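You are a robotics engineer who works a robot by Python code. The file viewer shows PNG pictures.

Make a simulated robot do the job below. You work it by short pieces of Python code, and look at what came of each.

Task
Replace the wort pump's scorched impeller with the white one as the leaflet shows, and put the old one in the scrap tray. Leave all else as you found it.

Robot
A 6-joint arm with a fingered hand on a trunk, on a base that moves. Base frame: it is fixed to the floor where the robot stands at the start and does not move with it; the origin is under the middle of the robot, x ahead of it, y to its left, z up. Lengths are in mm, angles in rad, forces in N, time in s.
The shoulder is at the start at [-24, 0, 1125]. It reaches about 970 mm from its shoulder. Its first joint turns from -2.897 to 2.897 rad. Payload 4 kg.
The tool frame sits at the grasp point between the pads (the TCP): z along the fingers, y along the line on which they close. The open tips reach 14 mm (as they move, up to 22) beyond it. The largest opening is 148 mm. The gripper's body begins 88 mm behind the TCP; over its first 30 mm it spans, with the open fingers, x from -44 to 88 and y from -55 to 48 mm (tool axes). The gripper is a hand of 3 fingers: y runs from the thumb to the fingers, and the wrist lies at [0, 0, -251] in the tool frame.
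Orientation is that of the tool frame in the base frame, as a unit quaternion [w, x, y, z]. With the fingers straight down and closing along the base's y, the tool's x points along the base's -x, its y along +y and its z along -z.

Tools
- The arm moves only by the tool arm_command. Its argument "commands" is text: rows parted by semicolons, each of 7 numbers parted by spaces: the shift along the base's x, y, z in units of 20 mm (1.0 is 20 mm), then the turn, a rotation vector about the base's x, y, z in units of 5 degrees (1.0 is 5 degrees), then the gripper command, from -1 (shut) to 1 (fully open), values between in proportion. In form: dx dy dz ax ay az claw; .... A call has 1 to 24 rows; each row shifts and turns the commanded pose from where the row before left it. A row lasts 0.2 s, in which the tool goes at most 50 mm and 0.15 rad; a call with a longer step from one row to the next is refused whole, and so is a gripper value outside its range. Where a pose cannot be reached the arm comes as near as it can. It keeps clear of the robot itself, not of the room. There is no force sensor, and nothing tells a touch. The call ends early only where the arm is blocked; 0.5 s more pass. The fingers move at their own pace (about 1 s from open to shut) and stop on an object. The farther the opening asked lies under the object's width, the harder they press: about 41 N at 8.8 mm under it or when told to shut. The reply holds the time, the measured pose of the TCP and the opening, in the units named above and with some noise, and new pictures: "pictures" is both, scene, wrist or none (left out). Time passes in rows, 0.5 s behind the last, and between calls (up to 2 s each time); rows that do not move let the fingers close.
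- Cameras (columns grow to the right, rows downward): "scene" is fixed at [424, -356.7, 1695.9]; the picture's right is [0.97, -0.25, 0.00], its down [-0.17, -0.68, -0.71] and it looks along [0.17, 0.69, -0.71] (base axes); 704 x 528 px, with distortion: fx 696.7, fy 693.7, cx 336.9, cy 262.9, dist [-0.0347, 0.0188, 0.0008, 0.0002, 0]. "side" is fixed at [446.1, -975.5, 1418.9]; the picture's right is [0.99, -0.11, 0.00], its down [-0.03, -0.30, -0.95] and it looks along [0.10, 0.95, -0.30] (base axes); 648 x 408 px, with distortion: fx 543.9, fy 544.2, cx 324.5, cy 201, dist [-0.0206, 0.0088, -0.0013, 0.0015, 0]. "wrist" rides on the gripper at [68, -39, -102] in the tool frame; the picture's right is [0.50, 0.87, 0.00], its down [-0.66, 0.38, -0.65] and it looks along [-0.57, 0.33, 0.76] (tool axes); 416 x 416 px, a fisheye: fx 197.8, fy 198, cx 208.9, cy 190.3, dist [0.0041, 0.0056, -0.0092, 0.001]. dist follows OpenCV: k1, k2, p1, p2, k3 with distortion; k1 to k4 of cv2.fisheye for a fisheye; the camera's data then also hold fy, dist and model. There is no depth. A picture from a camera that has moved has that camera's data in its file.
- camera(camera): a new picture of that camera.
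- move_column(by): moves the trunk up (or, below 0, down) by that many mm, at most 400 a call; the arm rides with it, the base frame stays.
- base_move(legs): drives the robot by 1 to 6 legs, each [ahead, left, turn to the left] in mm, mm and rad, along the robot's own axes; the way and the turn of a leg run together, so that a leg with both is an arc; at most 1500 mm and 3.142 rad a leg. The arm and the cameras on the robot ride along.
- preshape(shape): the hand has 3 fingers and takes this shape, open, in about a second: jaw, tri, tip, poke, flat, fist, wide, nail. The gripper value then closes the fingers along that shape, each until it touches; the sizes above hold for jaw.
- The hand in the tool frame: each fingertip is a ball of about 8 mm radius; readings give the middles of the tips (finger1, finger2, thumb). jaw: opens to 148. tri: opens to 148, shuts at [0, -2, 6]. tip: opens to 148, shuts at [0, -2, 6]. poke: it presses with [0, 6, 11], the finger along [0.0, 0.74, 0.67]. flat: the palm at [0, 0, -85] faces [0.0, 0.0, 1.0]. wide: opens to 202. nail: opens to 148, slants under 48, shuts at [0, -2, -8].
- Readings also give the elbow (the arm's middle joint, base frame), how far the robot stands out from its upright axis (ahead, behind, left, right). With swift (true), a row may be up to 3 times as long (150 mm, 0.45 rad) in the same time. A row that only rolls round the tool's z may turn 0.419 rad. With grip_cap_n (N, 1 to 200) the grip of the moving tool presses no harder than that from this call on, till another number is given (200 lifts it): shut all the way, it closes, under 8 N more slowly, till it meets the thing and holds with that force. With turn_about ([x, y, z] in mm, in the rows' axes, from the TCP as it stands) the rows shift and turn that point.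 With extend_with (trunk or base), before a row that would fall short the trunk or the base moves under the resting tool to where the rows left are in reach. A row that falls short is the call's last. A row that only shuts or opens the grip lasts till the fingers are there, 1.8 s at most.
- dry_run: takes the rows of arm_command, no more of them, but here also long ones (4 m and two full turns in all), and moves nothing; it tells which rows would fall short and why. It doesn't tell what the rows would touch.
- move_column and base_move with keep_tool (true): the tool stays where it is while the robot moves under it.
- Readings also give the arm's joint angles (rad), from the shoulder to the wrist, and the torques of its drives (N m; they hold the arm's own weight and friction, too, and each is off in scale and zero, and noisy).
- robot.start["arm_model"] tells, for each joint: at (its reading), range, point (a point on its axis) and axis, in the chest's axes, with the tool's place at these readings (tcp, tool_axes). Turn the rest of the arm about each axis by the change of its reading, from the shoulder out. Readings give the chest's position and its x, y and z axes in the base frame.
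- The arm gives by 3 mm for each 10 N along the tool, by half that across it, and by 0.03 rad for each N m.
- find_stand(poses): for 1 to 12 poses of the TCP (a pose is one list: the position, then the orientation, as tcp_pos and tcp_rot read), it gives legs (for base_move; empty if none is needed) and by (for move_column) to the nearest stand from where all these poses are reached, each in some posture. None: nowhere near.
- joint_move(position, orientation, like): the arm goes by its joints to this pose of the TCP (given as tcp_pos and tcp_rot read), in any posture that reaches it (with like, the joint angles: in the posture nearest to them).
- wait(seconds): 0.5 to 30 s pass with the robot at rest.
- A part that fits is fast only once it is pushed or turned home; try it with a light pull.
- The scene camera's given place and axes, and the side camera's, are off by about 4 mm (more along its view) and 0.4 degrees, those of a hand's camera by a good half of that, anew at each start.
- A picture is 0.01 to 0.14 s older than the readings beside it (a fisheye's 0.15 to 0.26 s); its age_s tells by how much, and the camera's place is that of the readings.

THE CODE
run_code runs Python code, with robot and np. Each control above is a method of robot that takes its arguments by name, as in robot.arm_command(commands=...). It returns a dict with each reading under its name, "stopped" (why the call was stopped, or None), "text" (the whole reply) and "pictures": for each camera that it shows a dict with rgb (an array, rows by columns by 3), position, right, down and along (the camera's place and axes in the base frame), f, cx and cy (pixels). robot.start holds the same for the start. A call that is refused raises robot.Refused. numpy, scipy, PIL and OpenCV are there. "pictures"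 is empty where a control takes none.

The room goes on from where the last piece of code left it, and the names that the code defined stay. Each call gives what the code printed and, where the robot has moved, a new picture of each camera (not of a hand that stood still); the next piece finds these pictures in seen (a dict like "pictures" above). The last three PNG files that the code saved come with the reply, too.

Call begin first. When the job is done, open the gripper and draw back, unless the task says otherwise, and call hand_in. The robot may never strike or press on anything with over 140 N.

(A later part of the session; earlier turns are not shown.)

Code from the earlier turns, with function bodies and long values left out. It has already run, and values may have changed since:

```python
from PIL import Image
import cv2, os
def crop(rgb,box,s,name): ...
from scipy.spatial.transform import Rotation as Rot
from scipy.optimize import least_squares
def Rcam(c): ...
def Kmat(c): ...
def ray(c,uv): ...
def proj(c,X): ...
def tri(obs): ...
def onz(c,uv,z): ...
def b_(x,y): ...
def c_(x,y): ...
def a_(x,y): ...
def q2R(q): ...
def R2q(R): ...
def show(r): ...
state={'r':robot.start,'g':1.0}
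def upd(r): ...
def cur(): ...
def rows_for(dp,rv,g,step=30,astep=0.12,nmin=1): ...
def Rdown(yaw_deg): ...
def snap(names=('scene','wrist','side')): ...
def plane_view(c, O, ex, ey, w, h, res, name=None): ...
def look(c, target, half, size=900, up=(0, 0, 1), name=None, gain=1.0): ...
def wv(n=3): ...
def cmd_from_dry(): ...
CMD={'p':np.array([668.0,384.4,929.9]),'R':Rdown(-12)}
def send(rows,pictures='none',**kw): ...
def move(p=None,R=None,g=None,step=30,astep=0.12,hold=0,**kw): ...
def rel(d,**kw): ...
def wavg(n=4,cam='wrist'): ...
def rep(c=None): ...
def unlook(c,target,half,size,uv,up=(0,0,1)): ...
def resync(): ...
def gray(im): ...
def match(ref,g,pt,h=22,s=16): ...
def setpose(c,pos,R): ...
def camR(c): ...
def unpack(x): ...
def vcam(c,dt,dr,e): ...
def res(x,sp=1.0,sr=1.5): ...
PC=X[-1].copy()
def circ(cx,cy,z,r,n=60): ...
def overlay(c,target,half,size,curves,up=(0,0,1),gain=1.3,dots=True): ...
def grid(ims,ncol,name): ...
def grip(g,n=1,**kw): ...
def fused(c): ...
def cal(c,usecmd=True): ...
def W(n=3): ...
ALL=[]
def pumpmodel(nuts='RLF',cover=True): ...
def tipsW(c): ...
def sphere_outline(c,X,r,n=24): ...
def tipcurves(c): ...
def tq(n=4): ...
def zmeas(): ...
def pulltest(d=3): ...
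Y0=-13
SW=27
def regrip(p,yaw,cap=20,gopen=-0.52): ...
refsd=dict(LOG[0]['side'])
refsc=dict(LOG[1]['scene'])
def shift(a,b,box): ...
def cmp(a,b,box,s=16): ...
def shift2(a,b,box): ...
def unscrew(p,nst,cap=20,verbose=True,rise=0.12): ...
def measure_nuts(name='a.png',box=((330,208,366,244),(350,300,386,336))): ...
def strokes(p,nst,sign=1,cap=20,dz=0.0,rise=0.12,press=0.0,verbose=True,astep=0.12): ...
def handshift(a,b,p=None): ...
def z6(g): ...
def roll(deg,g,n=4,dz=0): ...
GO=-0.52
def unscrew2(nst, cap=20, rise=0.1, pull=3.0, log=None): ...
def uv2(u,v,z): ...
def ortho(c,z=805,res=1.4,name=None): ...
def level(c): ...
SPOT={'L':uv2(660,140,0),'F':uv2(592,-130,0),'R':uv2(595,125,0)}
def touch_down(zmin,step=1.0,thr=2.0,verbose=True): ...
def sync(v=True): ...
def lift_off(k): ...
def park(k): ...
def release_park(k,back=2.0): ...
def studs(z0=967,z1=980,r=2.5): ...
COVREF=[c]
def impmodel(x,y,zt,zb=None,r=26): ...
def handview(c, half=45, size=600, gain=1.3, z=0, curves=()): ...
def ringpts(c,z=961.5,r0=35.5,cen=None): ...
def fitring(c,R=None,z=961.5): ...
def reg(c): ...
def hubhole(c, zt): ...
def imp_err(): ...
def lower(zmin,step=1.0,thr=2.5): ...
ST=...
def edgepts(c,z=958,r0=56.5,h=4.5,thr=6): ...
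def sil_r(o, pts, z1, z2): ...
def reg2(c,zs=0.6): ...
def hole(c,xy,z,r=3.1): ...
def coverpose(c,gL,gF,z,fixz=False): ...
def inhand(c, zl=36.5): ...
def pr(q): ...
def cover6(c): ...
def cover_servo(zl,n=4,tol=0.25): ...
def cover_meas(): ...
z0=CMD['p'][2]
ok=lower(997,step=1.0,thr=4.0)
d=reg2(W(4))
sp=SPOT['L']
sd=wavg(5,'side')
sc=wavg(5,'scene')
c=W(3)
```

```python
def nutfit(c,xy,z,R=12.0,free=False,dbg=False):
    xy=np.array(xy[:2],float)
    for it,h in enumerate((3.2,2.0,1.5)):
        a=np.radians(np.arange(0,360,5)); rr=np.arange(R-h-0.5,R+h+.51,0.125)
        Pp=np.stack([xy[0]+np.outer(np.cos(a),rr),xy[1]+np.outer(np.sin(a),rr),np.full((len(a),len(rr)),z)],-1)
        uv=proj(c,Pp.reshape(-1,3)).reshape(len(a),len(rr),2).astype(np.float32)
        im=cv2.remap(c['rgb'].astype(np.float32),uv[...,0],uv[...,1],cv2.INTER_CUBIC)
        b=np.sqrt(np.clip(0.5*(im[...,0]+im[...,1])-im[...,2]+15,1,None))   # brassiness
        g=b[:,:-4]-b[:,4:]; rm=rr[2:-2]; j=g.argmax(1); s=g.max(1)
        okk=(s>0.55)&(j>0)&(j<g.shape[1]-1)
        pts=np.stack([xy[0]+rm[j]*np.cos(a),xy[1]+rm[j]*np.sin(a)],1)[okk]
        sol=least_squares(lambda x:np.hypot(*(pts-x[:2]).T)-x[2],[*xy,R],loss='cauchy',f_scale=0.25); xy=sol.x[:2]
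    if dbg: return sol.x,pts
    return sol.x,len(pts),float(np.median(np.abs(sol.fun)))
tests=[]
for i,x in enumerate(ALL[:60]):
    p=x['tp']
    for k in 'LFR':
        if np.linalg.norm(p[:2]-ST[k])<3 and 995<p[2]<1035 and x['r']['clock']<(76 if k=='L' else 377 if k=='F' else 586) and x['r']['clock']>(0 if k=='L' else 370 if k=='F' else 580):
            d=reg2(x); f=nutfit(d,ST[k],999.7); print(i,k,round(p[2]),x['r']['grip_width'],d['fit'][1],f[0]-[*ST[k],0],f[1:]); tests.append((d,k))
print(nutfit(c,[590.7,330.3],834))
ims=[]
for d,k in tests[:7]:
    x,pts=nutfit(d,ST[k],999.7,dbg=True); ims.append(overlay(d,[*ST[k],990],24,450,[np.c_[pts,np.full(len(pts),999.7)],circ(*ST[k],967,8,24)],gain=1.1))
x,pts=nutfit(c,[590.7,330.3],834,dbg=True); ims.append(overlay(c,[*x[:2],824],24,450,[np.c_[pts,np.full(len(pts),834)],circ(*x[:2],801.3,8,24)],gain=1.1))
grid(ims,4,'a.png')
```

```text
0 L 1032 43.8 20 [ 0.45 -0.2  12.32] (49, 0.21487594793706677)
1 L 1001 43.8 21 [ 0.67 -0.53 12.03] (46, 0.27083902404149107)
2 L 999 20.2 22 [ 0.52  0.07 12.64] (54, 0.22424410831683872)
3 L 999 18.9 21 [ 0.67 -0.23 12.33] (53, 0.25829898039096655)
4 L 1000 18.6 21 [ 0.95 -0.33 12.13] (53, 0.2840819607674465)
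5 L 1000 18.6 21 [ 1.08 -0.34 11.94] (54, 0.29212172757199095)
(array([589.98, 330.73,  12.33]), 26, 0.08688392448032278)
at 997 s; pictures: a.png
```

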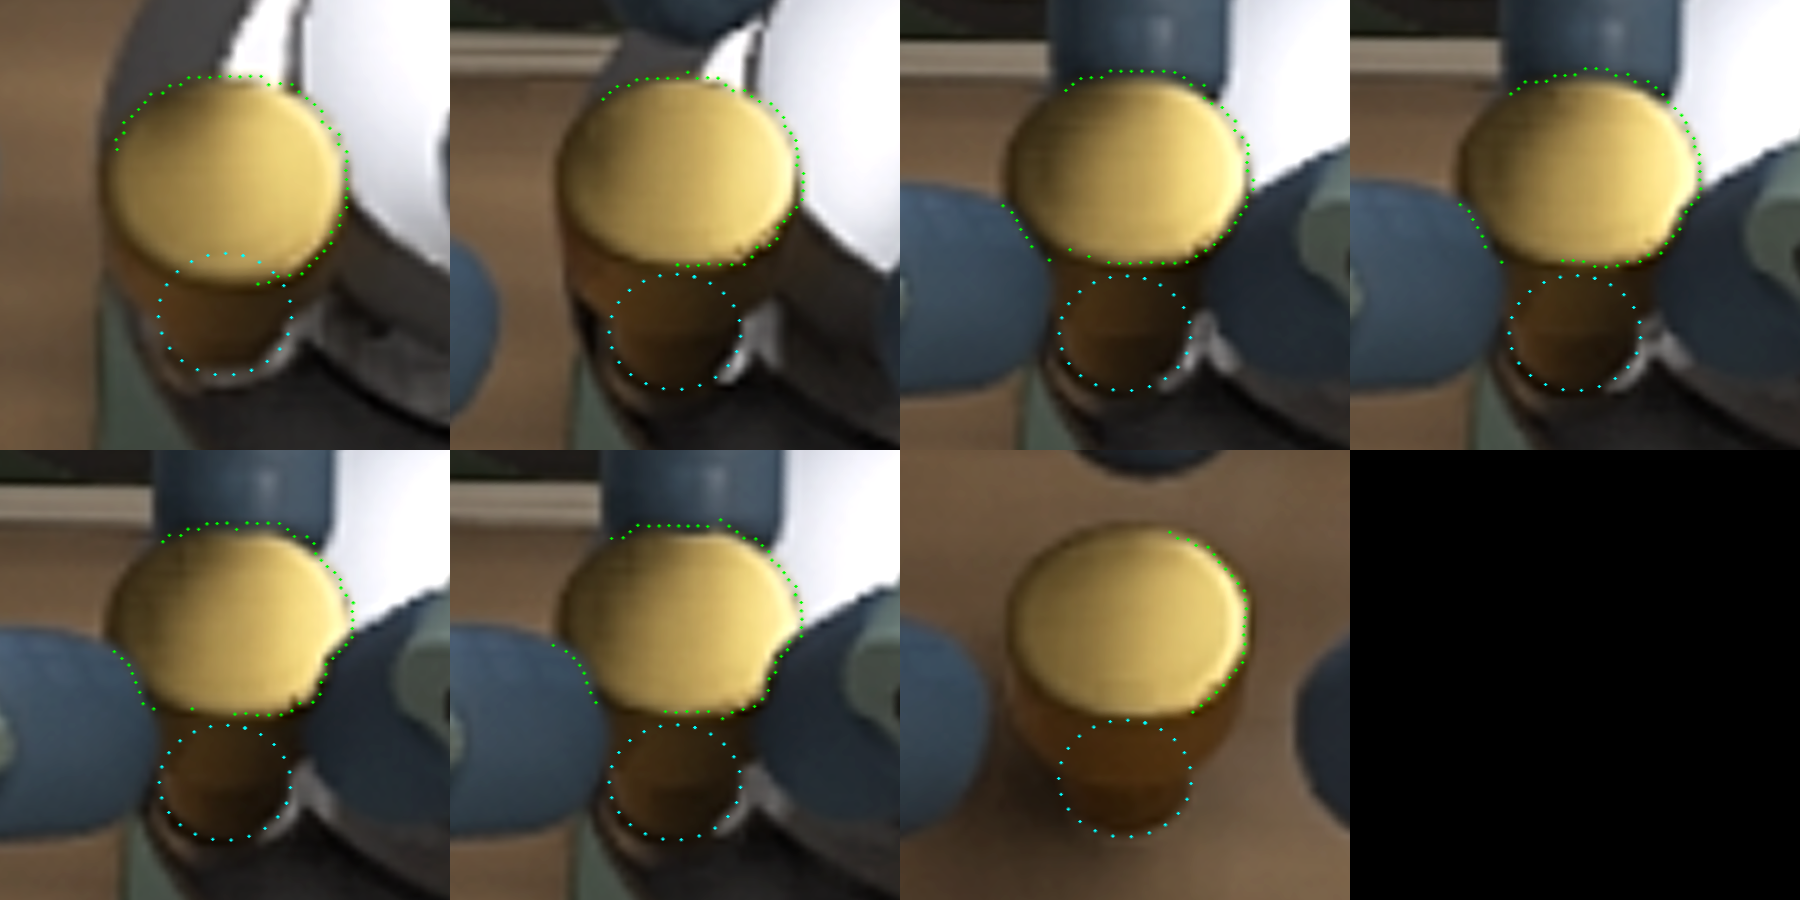

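```python
def nutcurves(x,y,zt,tx=0,ty=0):
    # tool frame: z down; zt = top of nut
    return [circ(x,y,zt+0.7,12,36),circ(x+tx,y+ty,zt+33.3,8,28),circ(x+tx*0.4,y+ty*0.4,zt+13.5,12,36)]
move([590.2,330.4,834.5],step=4,hold=2); c0=W(3); rep(c0); r=grip(-1,3,grip_cap_n=15); c1=W(3); print(r['fingertips'],c1['tp'])
r=rel([0,0,15],step=4,hold=1); move([CMD['p'][0],CMD['p'][1],1050],step=20); s=ST['L']; move([s[0],s[1],1050],step=15); move([s[0],s[1],1024],step=8,hold=2); sync(); c2=W(4); print(state['r']['fingertips'])
d=reg2(c2); print(d['tp']-[*s,0],d['fit'])
grid([handview(x,half=25,z=12,size=600,gain=1.3,curves=nutcurves(0,0,0)) for x in (c0,c1,c2)],3,'a.png')
```

```text
cmd [590.2 330.4 834.5] meas-cmd [-0.2  1.5  0.4] rot(mrad) [ 5.73 -2.67  2.49] w 35.3 cam in cmd [  66.7   -37.88 -100.59] cam in meas [  66.14  -38.51 -100.52]
[[15.3, 8.1, 5.2], [-16.0, 9.1, 6.1], [0.1, -17.3, 4.9]] [590.02 331.47 834.51]
sync: cmd [ 616.75  228.24 1024.  ] dry [ 616.61  229.65 1023.96] fused [ 615.83  230.11 1024.16] rot [ 4.23 -2.91  2.5 ]
[[15.2, 8.5, 5.2], [-16.0, 9.1, 6.1], [0.1, -17.3, 4.9]]
[  -0.67    1.17 1024.5 ] (array([ 0.08, -0.6 ,  0.39]), 27, 0, 0.061)
at 1007 s; pictures: scene, wrist, side, a.png
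```

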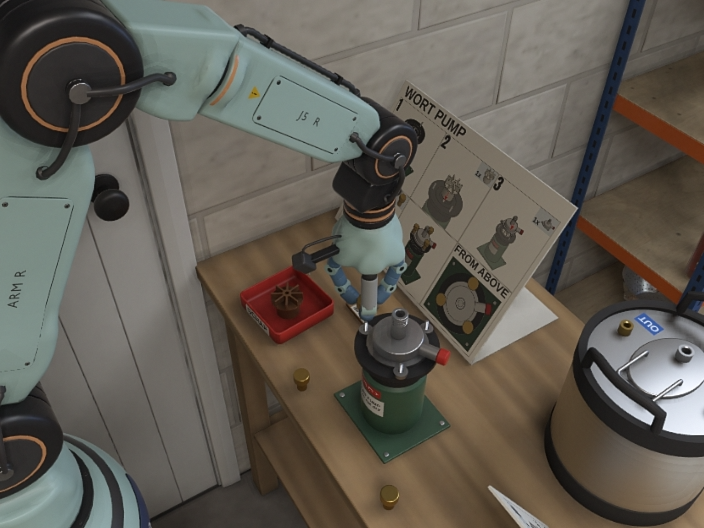

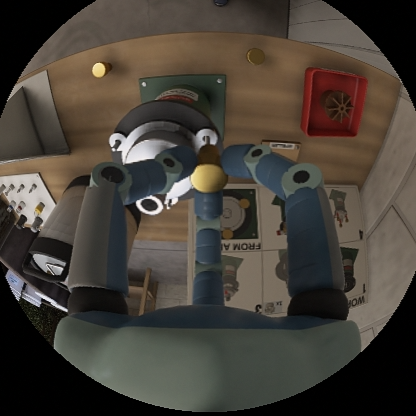

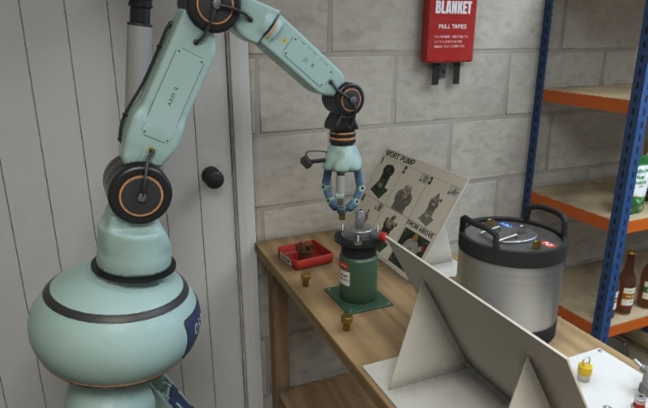

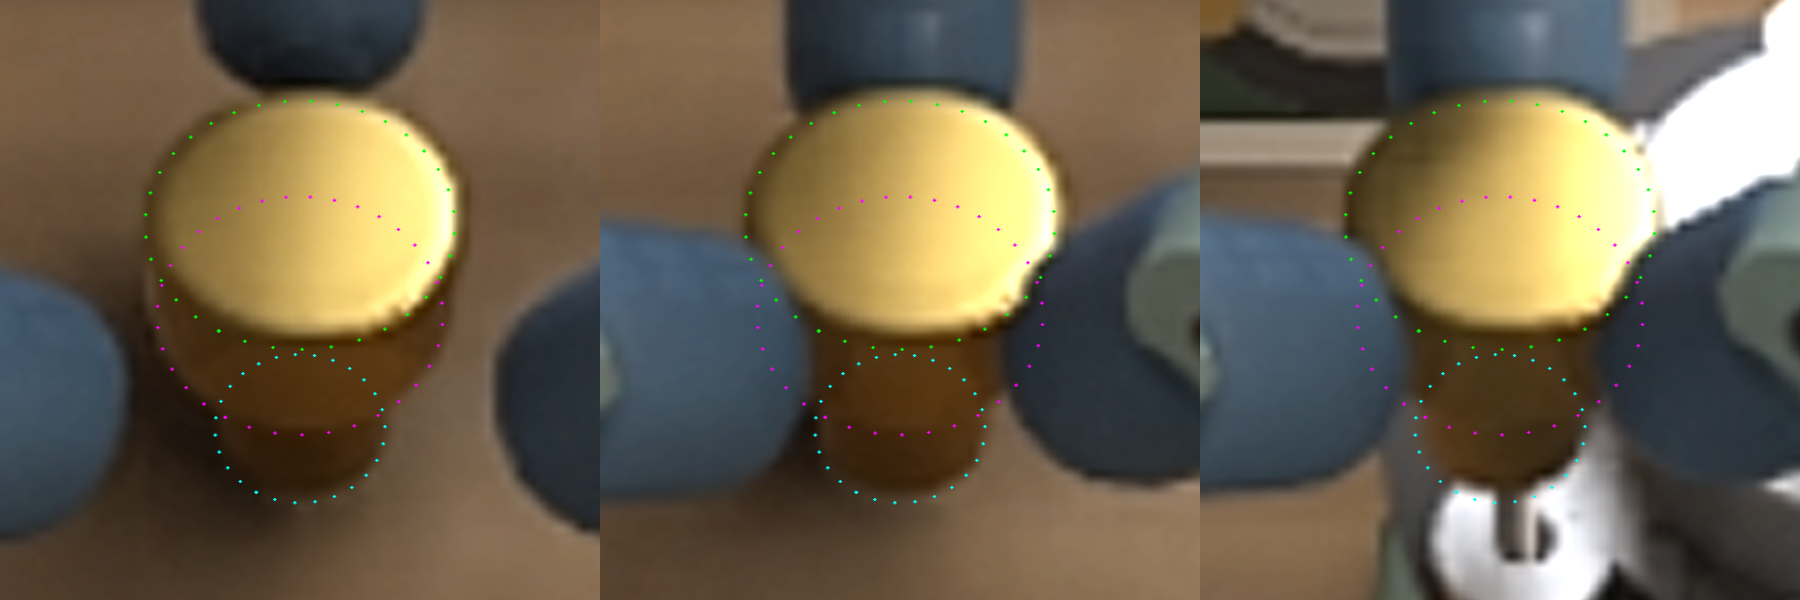

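```python
def tcp_servo(tgt,n=8,tol=0.3,ztol=0.8):
    tgt=np.array(tgt,float)
    for i in range(n):
        d=reg2(W(2)); e=d['tp']-tgt; print(' e',e,d['fit'][1])
        if np.linalg.norm(e[:2])<tol and abs(e[2])<ztol: return True,d
        k=0.9 if i==0 else 0.55
        rel([-k*e[0],-k*e[1],-0.85*e[2]],step=3,hold=2)
    return False,d
move(None,Rdown(-13)); off=np.array([0.47,-0.17])
ok,d=tcp_servo([*(s-off),1014.8]); print(ok)
ok=lower(CMD['p'][2]-6,step=1.0,thr=2.0); print('contact',ok)
d2=reg2(W(3)); print(d2['tp']-[*s,0])
grid([handview(x,half=25,z=15,size=600,gain=1.3,curves=nutcurves(0,0,-1.3)) for x in (d,d2)]+[look(wavg(3,'side'),[*s,990],30,600,gain=1.3)],3,'a.png')
```

```text
e [-0.21  1.01  9.71] 28
 e [1.36 0.02 0.62] 21
 e [ 0.22 -0.03  0.21] 21
True
z 1014.3 dz -0.3 t1 -0.6 t2 -15.1 t4 -5.8 t5 0.03 0.04
z 1013.3 dz 0.4 t1 -0.7 t2 -14.5 t4 -5.3 t5 0.03 -0.03
z 1012.3 dz 0.4 t1 -1.2 t2 -14.9 t4 -5.8 t5 -0.04 0.14
z 1011.3 dz -1.7 t1 -0.6 t2 -15.3 t4 -5.5 t5 0.02 0.10
z 1010.3 dz -0.4 t1 -0.5 t2 -15.3 t4 -5.4 t5 0.03 0.03
z 1009.3 dz 0.2 t1 -1.2 t2 -15.1 t4 -5.9 t5 0.05 0.09
contact False
[  -0.49   -0.07 1009.06]
at 1013 s; pictures: scene, wrist, side, a.png
```

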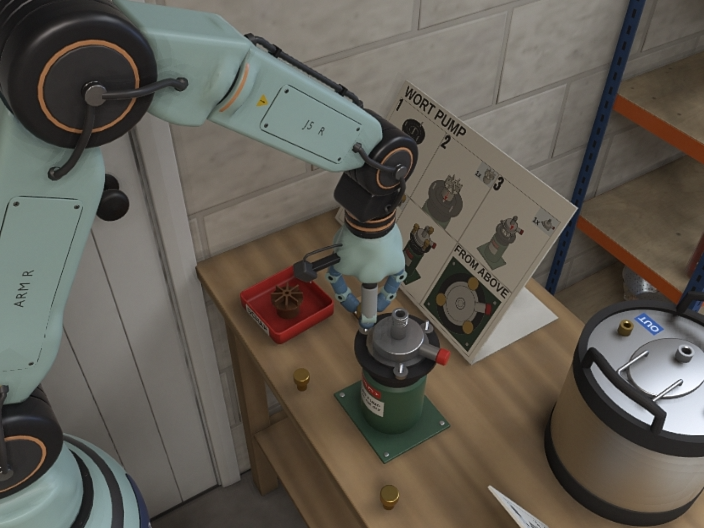

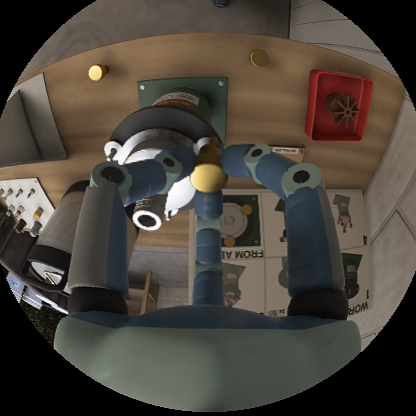

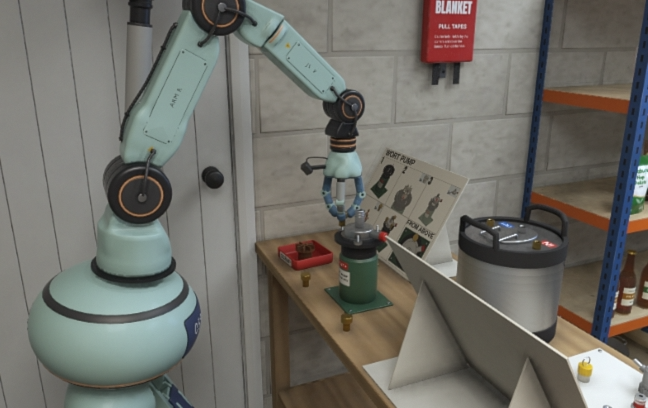

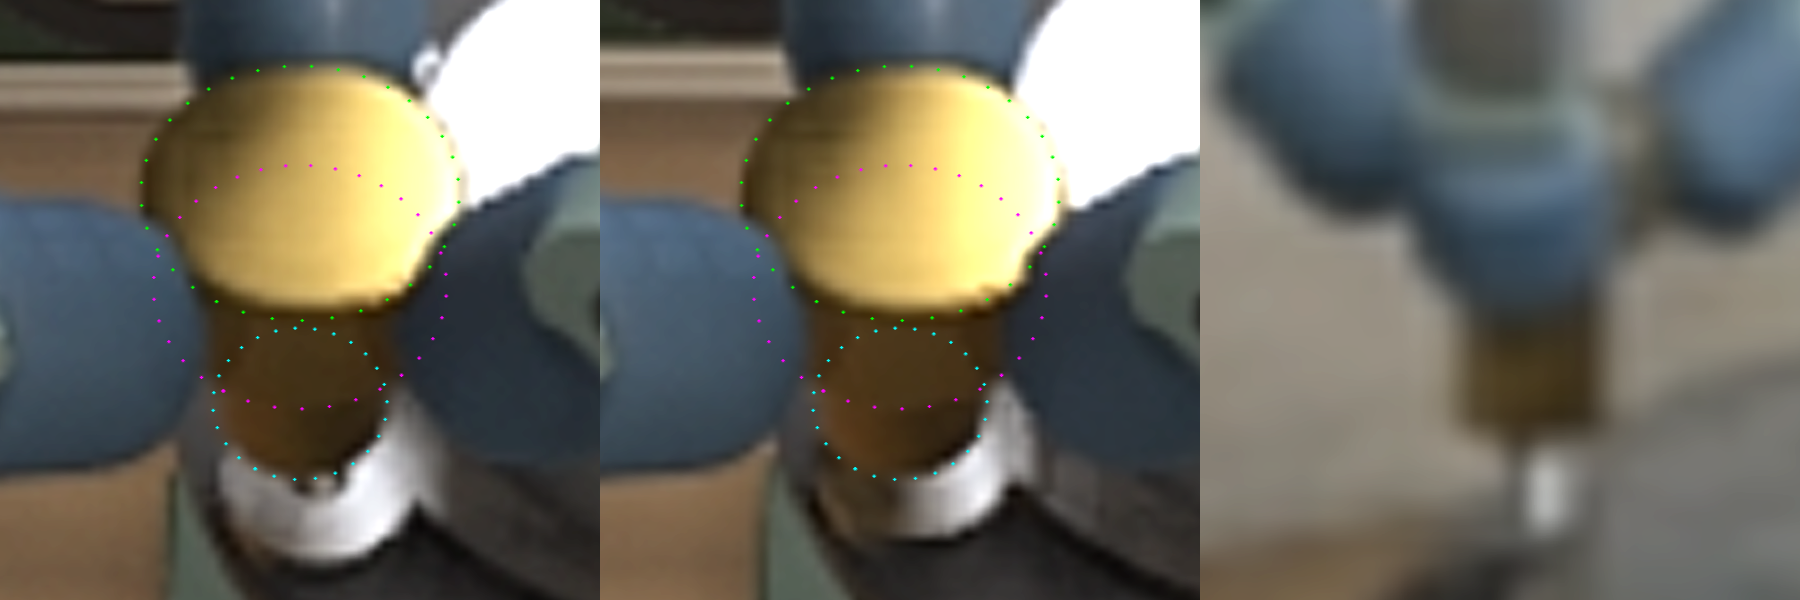

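```python
ok=lower(996,step=1.0,thr=2.0); print('contact',ok)
d2=reg2(W(3)); print(d2['tp']-[*s,0],CMD['p'])
r=move(None,Rdown(Y0-SW),astep=0.1,hold=1); print(r['joint torques'],r['tcp_pos'])
d3=reg2(W(3)); print(d3['tp']-[*s,0])
grid([handview(x,half=25,z=15,size=600,gain=1.3,curves=nutcurves(0,0,-1.3)) for x in (d2,d3)]+[look(wavg(3,'side'),[*s,985],30,600,gain=1.3)],3,'a.png')
```

```text
z 1008.3 dz 1.1 t1 -0.5 t2 -14.7 t4 -5.6 t5 0.09 -0.04
z 1007.3 dz -0.8 t1 -0.7 t2 -15.0 t4 -5.5 t5 0.05 0.01
z 1006.3 dz 0.1 t1 -0.7 t2 -14.8 t4 -5.3 t5 0.04 -0.05
z 1005.3 dz -0.3 t1 -0.6 t2 -14.4 t4 -5.3 t5 0.22 0.07
z 1004.3 dz -0.2 t1 -0.9 t2 -15.1 t4 -5.2 t5 0.14 0.07
z 1003.3 dz -0.4 t1 -1.1 t2 -14.5 t4 -5.4 t5 0.00 0.18
z 1002.3 dz 0.3 t1 -1.6 t2 -15.2 t4 -4.4 t5 0.22 0.54
z 1001.3 dz 1.0 t1 -0.7 t2 -13.2 t4 -4.5 t5 0.09 0.18
contact True
[  -0.08    0.04 1001.91] [ 615.66  228.96 1001.28]
[-0.53, -13.75, -0.35, -4.51, 0.1, 0.12, -0.08] [615.9, 228.3, 1002.3]
[   0.35   -0.1  1002.76]
at 1019 s; pictures: scene, wrist, side, a.png
```

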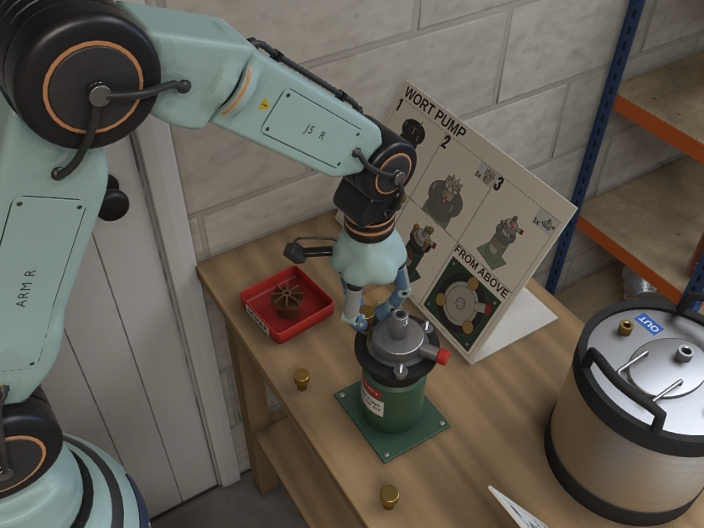

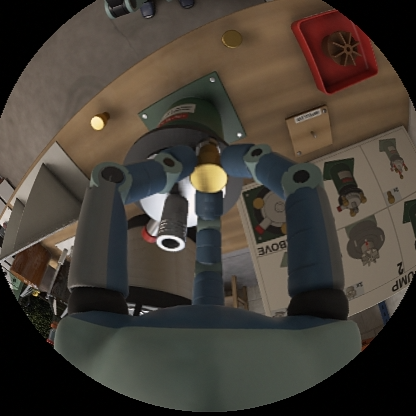

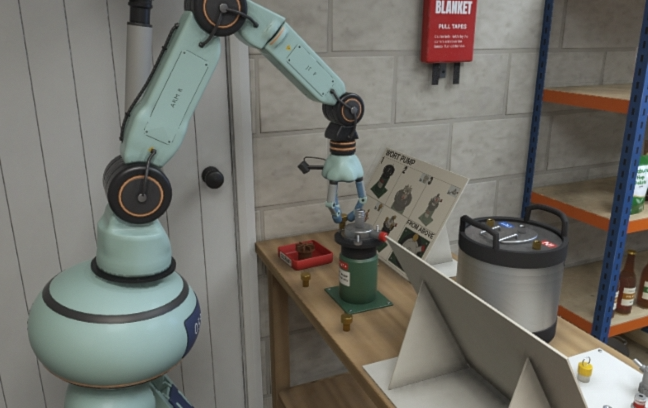

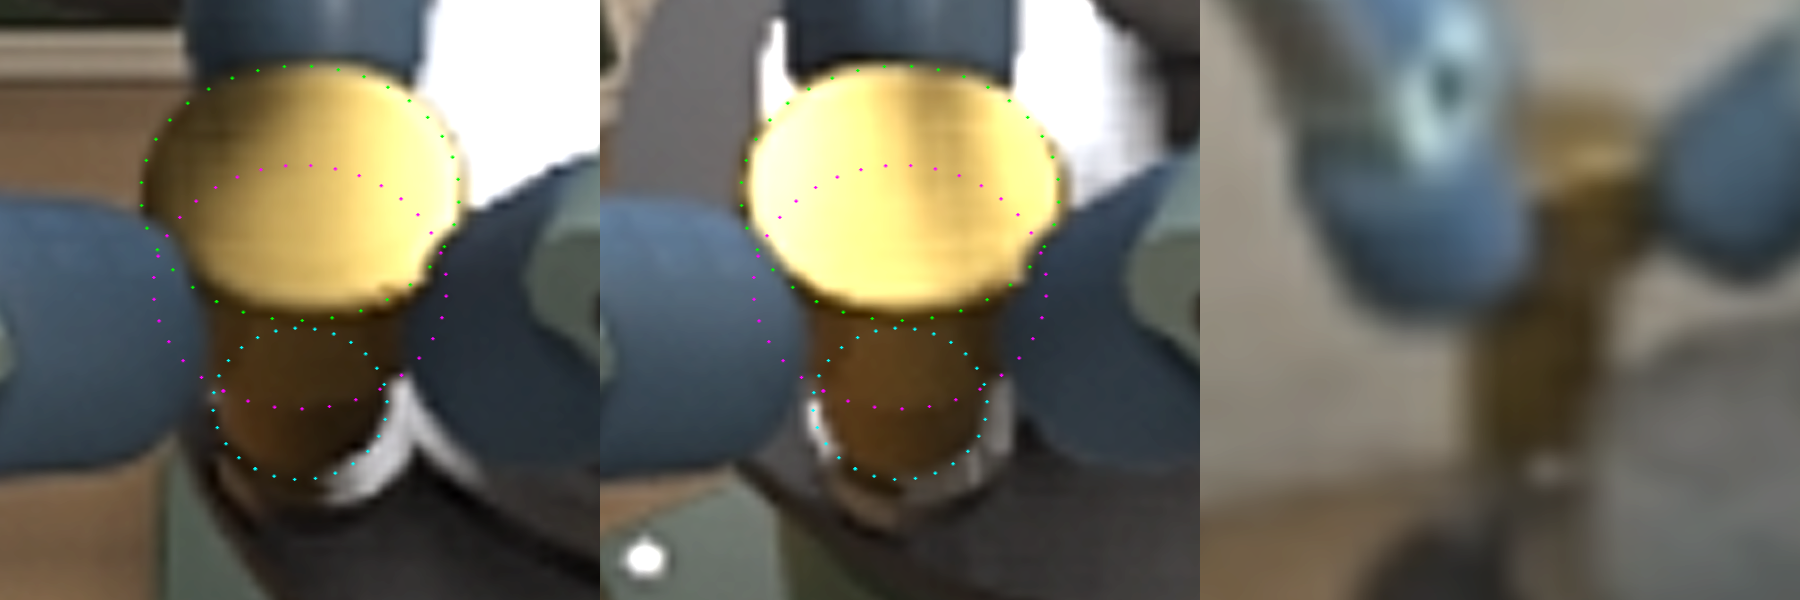

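```python
def screw(nst,cap=20,drop=0.1,press=1.2,tstop=0.16,pullat=()):
    # starts gripping at yaw Y0-SW, pressing by `press`
    for i in range(nst):
        rows=[[0,0,press/20,0,0,0,-1],z6(-1),z6(GO),[0,0,1.5/20,0,0,0,GO]]+roll(2*SW,GO,3)+[[0,0,(-1.5-drop)/20,0,0,0,GO],z6(GO),z6(GO),z6(-1),z6(-1),[0,0,-press/20,0,0,0,-1]]+roll(-SW,-1,3)
        state['g']=-1
        r=send(rows,grip_cap_n=cap)
        if r['stopped']: return 'stopped',i
        t1=r['joint torques'][6]
        if t1+0.05>tstop: print('%d: mid t%.2f'%(i,t1)); return 'tight-mid',i+1
        r=send(roll(-SW,-1,3)); t2=r['joint torques'][6]
        print('%d:w%.0f t%.2f %.2f dz%.1f'%(i,r['grip_width'],t1,t2,r['tcp_pos'][2]-CMD['p'][2]),end=' | ')
        if t2+0.05>tstop: return 'tight',i+1
        if i in pullat:
            send([[0,0,press/20,0,0,0,-1],z6(-1)]); a=wavg(1,'side'); send([[0,0,2.5/20,0,0,0,-1],z6(-1)]); b=wavg(1,'side')
            print('PULL %.1f'%handshift(a,b),end=' | '); send([[0,0,(-2.5-press)/20,0,0,0,-1],z6(-1)])
    return 'on',nst
rel([0.3,-0.1,0]); res_=screw(12,pullat=(5,11)); print(res_); rep()
```

```text
0:w18 t-0.02 -0.08 dz-0.7 | 1:w22 t-0.03 -0.02 dz0.9 | 2:w22 t-0.04 -0.05 dz0.0 | 3:w22 t0.00 -0.07 dz-0.4 | 4:w20 t-0.02 -0.05 dz0.2 | 5:w21 t0.00 -0.03 dz0.9 | PULL 0.6 | 6:w23 t-0.05 -0.07 dz0.1 | 7:w23 t-0.01 -0.06 dz0.4 | 8:w18 t-0.06 -0.04 dz0.1 | 9:w20 t-0.05 -0.04 dz1.2 | 10:w21 t-0.09 -0.08 dz-1.0 | 11:w21 t-0.01 0.00 dz-0.9 | PULL 0.6 | ('on', 12)
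cmd [ 615.96  228.86 1000.08] meas-cmd [-0.86 -0.36 -1.38] rot(mrad) [-1.2   2.56  0.25] w 20.3
at 1091 s; pictures: scene, wrist, side
```

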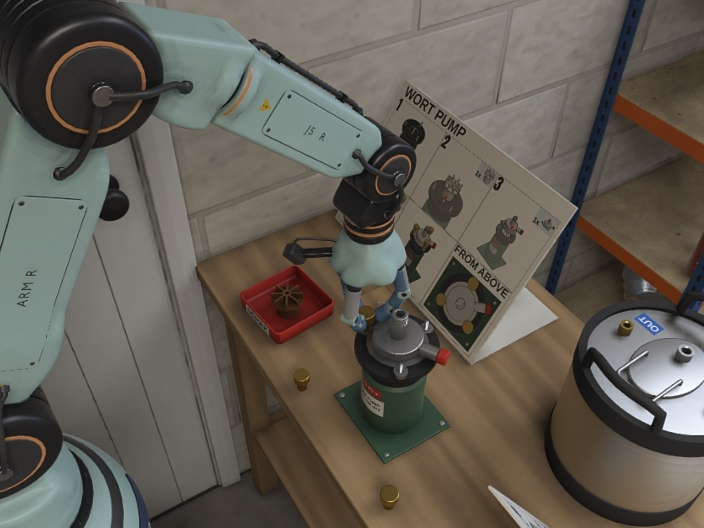

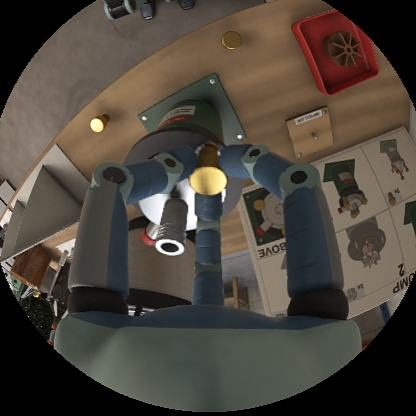

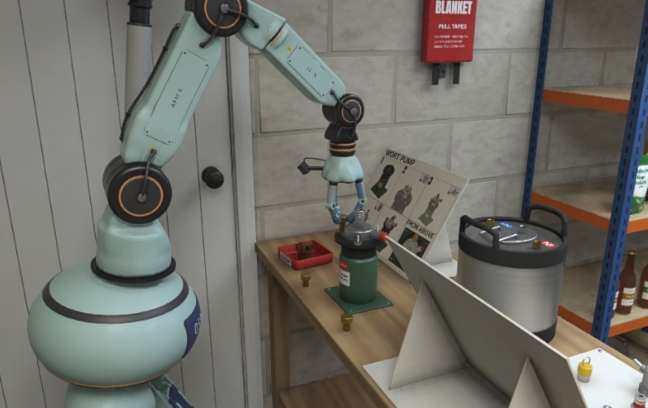

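```python
d=reg2(W(2)); print(d['tp']-[*s,0],d['fit'],resync()[0],CMD['p'])
rel([0.6,-0.2,1.2])
res_=screw(12,drop=0.08); print(res_); rep(); d=reg2(W(2)); print(d['tp']-[*s,0],d['fit'],resync()[0],CMD['p'])
```

```text
[ -0.93   0.86 999.75] (array([ 0.07, -0.12, -0.08]), 22, 0, 0.09) [616.03 228.41 999.91] [ 615.96  228.86 1000.08]
0:w20 t-0.03 -0.08 dz-0.4 | 1:w21 t-0.01 -0.04 dz1.4 | 2:w22 t-0.05 -0.06 dz1.8 | 3:w23 t-0.04 -0.03 dz-0.6 | 4:w20 t-0.05 -0.05 dz0.4 | 5:w19 t-0.04 -0.02 dz-0.7 | 6:w21 t-0.03 -0.10 dz-0.3 | 7:w21 t-0.03 -0.05 dz0.4 | 8:w21 t-0.06 -0.06 dz0.7 | 9:w20 t-0.06 -0.03 dz0.7 | 10:w22 t-0.03 -0.06 dz-0.4 | 11:w20 t-0.04 -0.06 dz-1.3 | ('on', 12)
cmd [ 616.56  228.66 1000.32] meas-cmd [-0.06  0.44 -1.32] rot(mrad) [-2.39  5.12 -6.07] w 20.3
[   0.82    0.03 1000.16] (array([ 0.97, -0.61,  0.73]), 24, 0, 0.091) [617.1  228.72 999.75] [ 616.56  228.66 1000.32]
at 1163 s; pictures: scene, wrist, side
```

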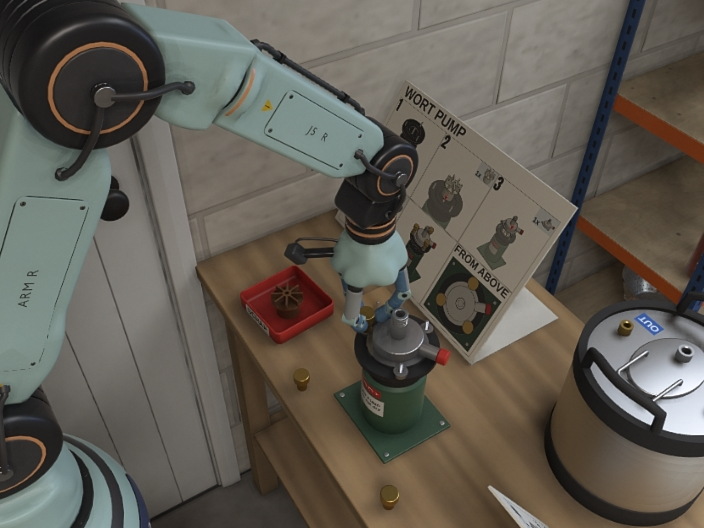

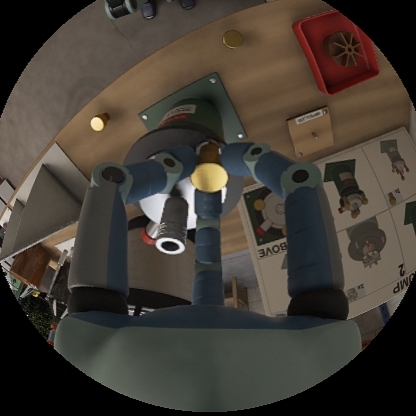

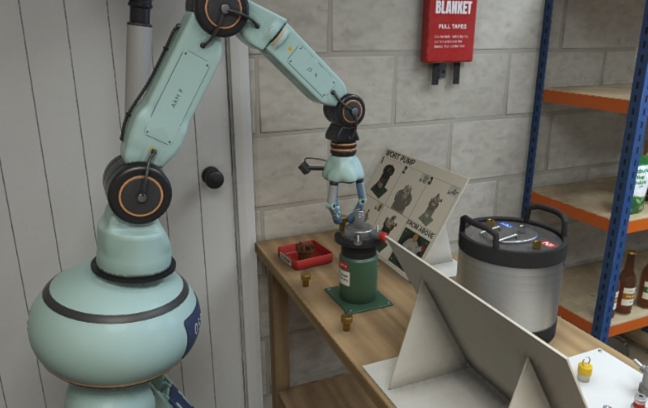

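```python
res_=screw(8,drop=0.08); print(res_); rep(); print(state['r']['fingertips'],state['r']['joint torques'])
```

```text
0:w22 t-0.09 -0.08 dz-1.1 | 1:w22 t-0.08 -0.02 dz-1.3 | 2:w21 t-0.06 0.00 dz0.3 | 3:w19 t0.00 0.02 dz0.9 | 4:w22 t0.09 0.12 dz1.8 | ('tight', 5)
cmd [616.56 228.66 999.92] meas-cmd [ 0.34 -1.16  1.78] rot(mrad) [2.05 5.64 0.25] w 21.5
[[16.9, 8.1, 4.6], [-13.3, 8.5, 5.2], [-0.3, -15.9, 5.0]] [-2.18, -15.03, -0.6, -4.59, 0.97, 0.08, 0.12]
at 1193 s; pictures: scene, wrist, side
```

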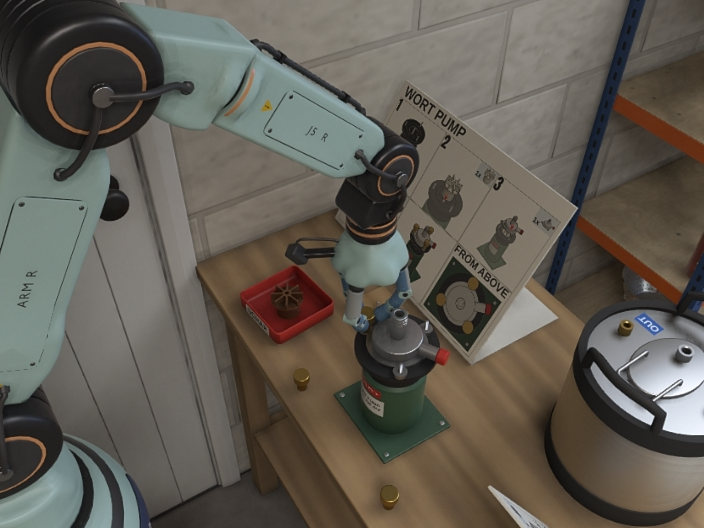

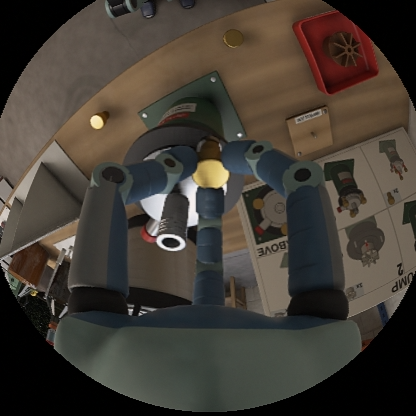

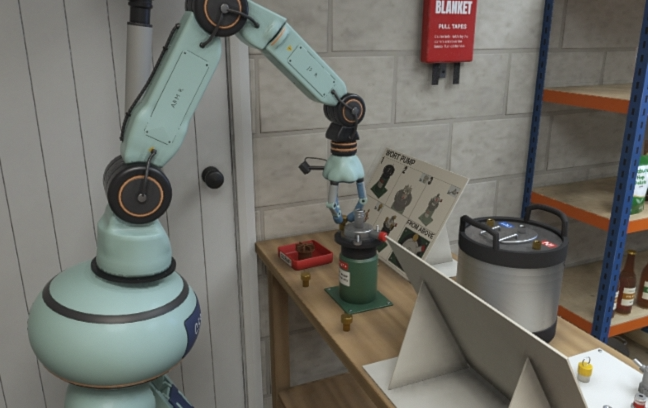

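```python
def finestroke(cap=20,press=0.6,n=6,tmax=0.4,dz=0):
    send([[0,0,press/20,0,0,0,-1],z6(GO),[0,0,1.5/20,0,0,0,GO]],grip_cap_n=cap); state['g']=GO
    move(None,Rdown(Y0+SW),astep=0.14); send([[0,0,(-1.5+dz)/20,0,0,0,GO],z6(GO),z6(GO),z6(-1),z6(-1),[0,0,-press/20,0,0,0,-1]],grip_cap_n=cap); state['g']=-1
    T=[]
    for j in range(n):
        r=send(roll(-2*SW/n,-1,2)); t=np.mean([r['joint torques'][6],send([z6(-1)])['joint torques'][6]])+0.05; T.append(round(float(t),2))
        if t>tmax: break
    print('cap',cap,'T',T,r['grip_width'],r['fingertips']); return T
T=finestroke(20,dz=-0.6)
grip(-0.4,1); move([*s,1045],step=15); move([610,230,1110],Rdown(-13),hold=1)
sd,sc=measure_nuts()
```

```text
cap 20 T [0.04, 0.16, 0.2, 0.21, 0.24, 0.27] 22.6 [[14.5, 9.0, 5.3], [-16.0, 8.6, 4.6], [0.1, -16.3, 4.7]]
L side [0.06, 0.2, 1.0] -> -0.49 mm scene [0.15, 0.09, 0.61] -> -0.18 mm
R side [-5.13, 16.29, 0.77] -> -39.73 mm scene [-0.56, -0.19, 0.64] -> 0.38 mm
F side [-1.08, 2.09, 0.55] -> -5.10 mm scene [-1.52, 1.42, 0.58] -> -2.84 mm
at 1209 s; pictures: scene, wrist, side, a.png
```

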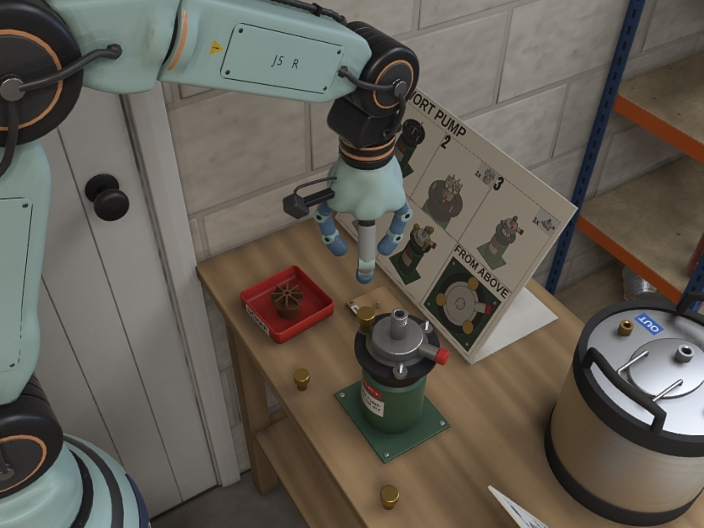

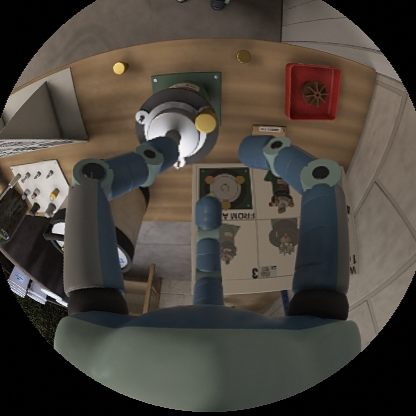

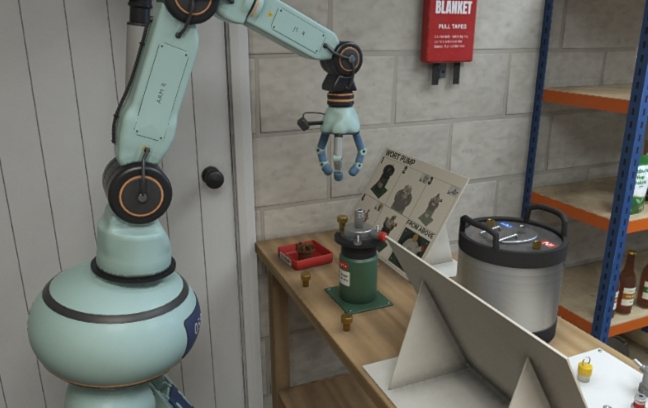

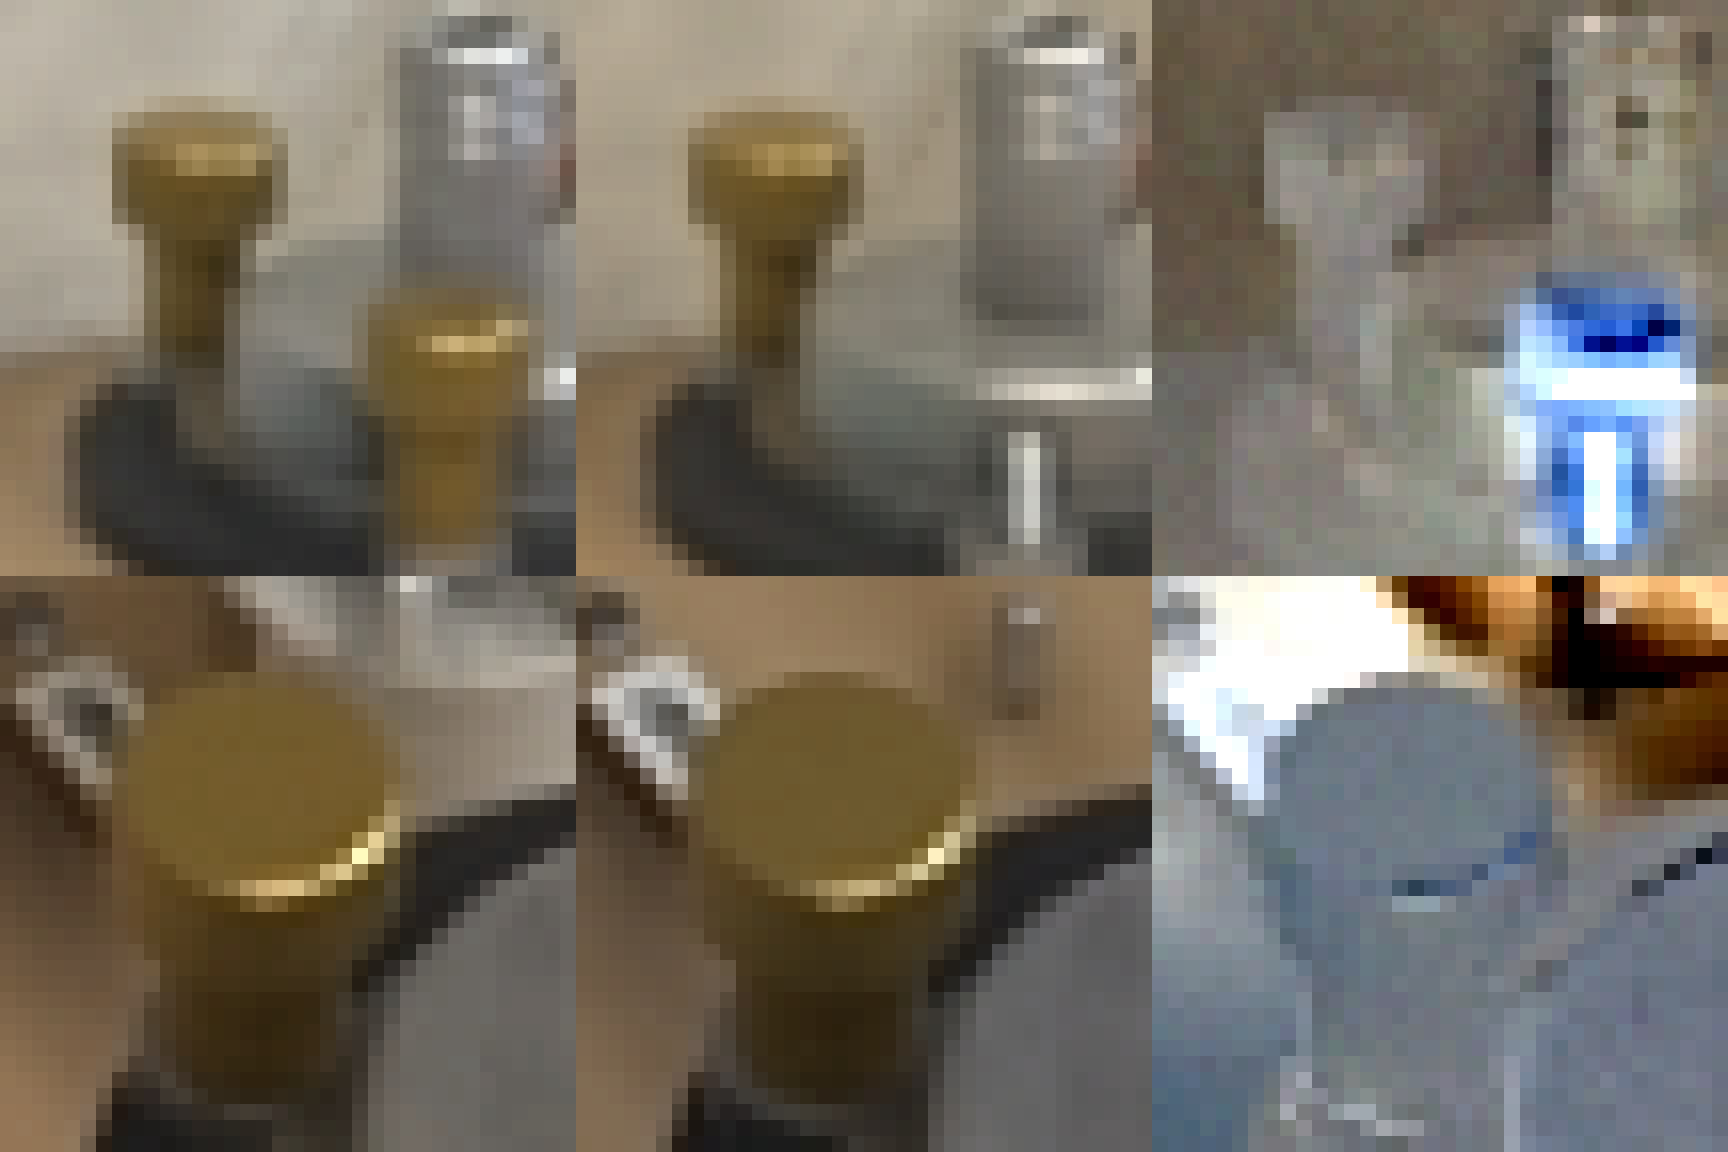

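```python
def goto_nut(k):
    sp=SPOT[k]; move([CMD['p'][0],CMD['p'][1],max(1060,CMD['p'][2])]); move([sp[0],sp[1],1060],Rdown(-13),g=GO); move([sp[0],sp[1],865],step=20,hold=2); sync()
    move([sp[0],sp[1],845],Rdown(-13),step=8,hold=2); c=W(3); rep(c); f=nutfit(c,sp,834.5); print(f)
    Image.fromarray(overlay(c,[sp[0],sp[1],825],30,750,[circ(sp[0],sp[1],834.5,12,24),circ(sp[0],sp[1],802,7.5,24),circ(f[0][0],f[0][1],834.5,12,24)])).save('a.png'); return c,f[0]
c,f=goto_nut('R')
```

```text
sync: cmd [530.29 271.97 865.  ] dry [530.67 271.28 863.81] fused [530.58 272.59 865.05] rot [ 2.4   3.42 -3.57]
cmd [530.29 271.97 845.  ] meas-cmd [ 0.31  2.23 -0.6 ] rot(mrad) [ 2.44  3.75 -5.69] w 35.2 cam in cmd [  65.65  -36.96 -100.94] cam in meas [  65.65  -39.42 -101.32]
(array([530.22, 272.21,  12.19]), 29, 0.13767195938612176)
at 1215 s; pictures: scene, wrist, side, a.png
```

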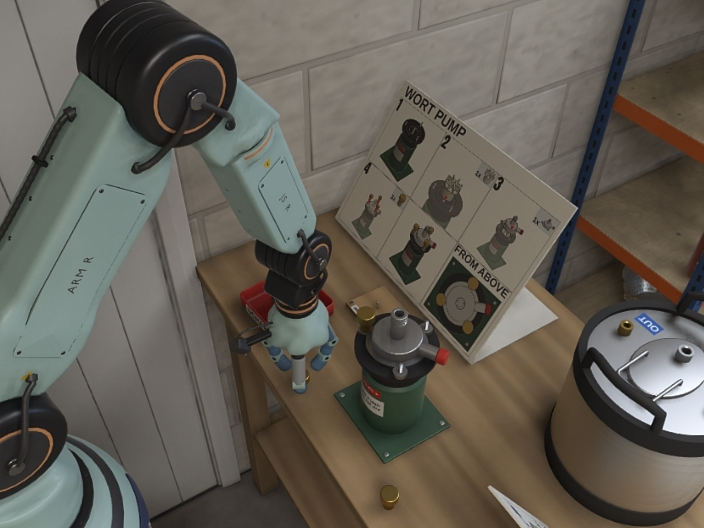

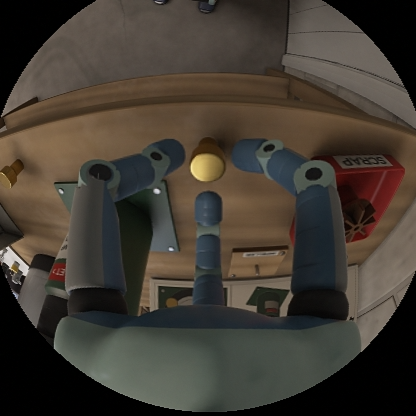

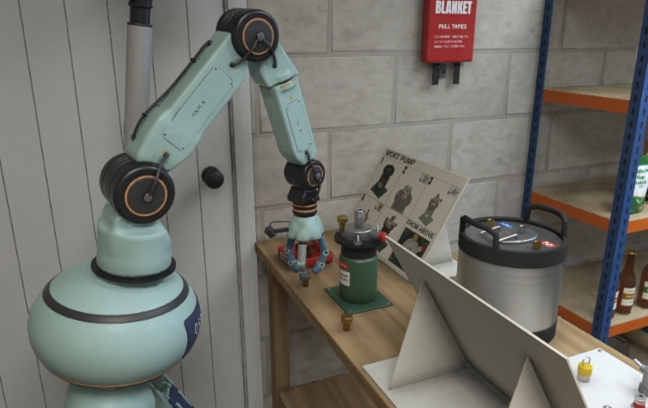

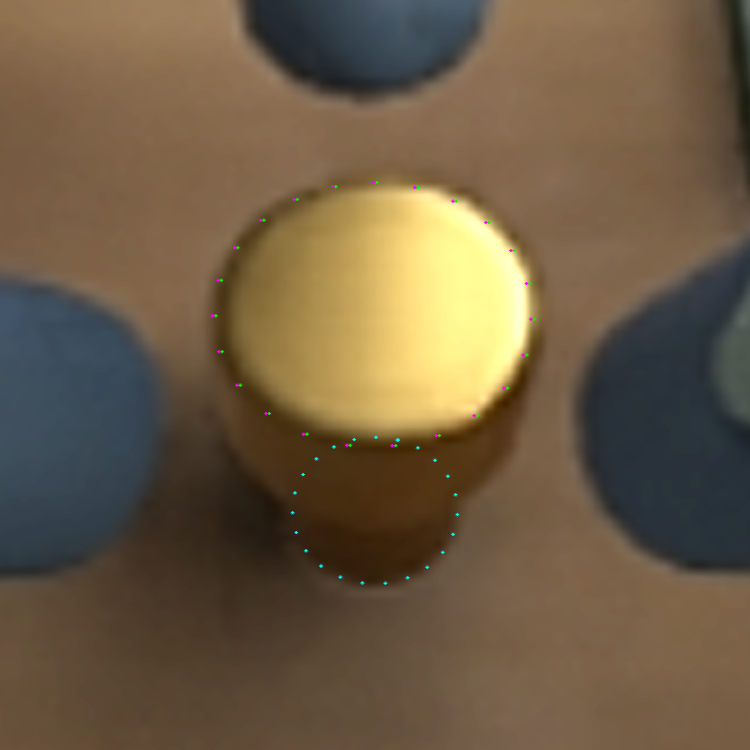

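```python
def pick_nut(k,xy,c):
    e=np.array(xy)-c['tp'][:2]
    move([CMD['p'][0]+e[0]*0.8,CMD['p'][1]+e[1]*0.8,834.8],step=4,hold=2); c0=W(3); r=grip(-1,3,grip_cap_n=15); c1=W(3); print(r['fingertips'],c1['tp'])
    rel([0,0,15],step=4,hold=1); move([CMD['p'][0],CMD['p'][1],1075],step=20); s=ST[k]; move([s[0],s[1],1075],step=15); move([s[0],s[1],1024],step=8,hold=2); sync(); c2=W(4); print(state['r']['fingertips'],np.mean(state['r']['fingertips'],0))
    d=reg2(c2); print(d['tp']-[*s,0],d['fit'])
    grid([handview(x,half=25,z=12,size=600,gain=1.3,curves=nutcurves(0,0,-1.3)) for x in (c0,c1,c2)],3,'a.png'); return d
d=pick_nut('R',[530.5,271.8],c); s=ST['R']
Image.fromarray(overlay(d,[PC[0],PC[1],975],80,800,[studs(967,981),circ(PC[0],PC[1],961.25,57.8)])).save('b.png')
```

```text
[[15.9, 8.8, 6.4], [-15.4, 9.2, 6.3], [-0.4, -17.1, 6.1]] [529.5  271.03 834.23]
sync: cmd [ 697.76  209.54 1024.  ] dry [ 697.85  209.14 1024.1 ] fused [ 697.88  209.51 1024.1 ] rot [ 0.26 -2.65 -2.89]
[[15.7, 9.3, 4.4], [-14.7, 9.4, 6.0], [-0.1, -16.3, 6.5]] [0.3  0.8  5.63]
[   0.18   -1.5  1024.56] (array([ 0.06, -1.38,  0.45]), 88, 0, 0.072)
at 1226 s; pictures: scene, wrist, side, a.png, b.png
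```

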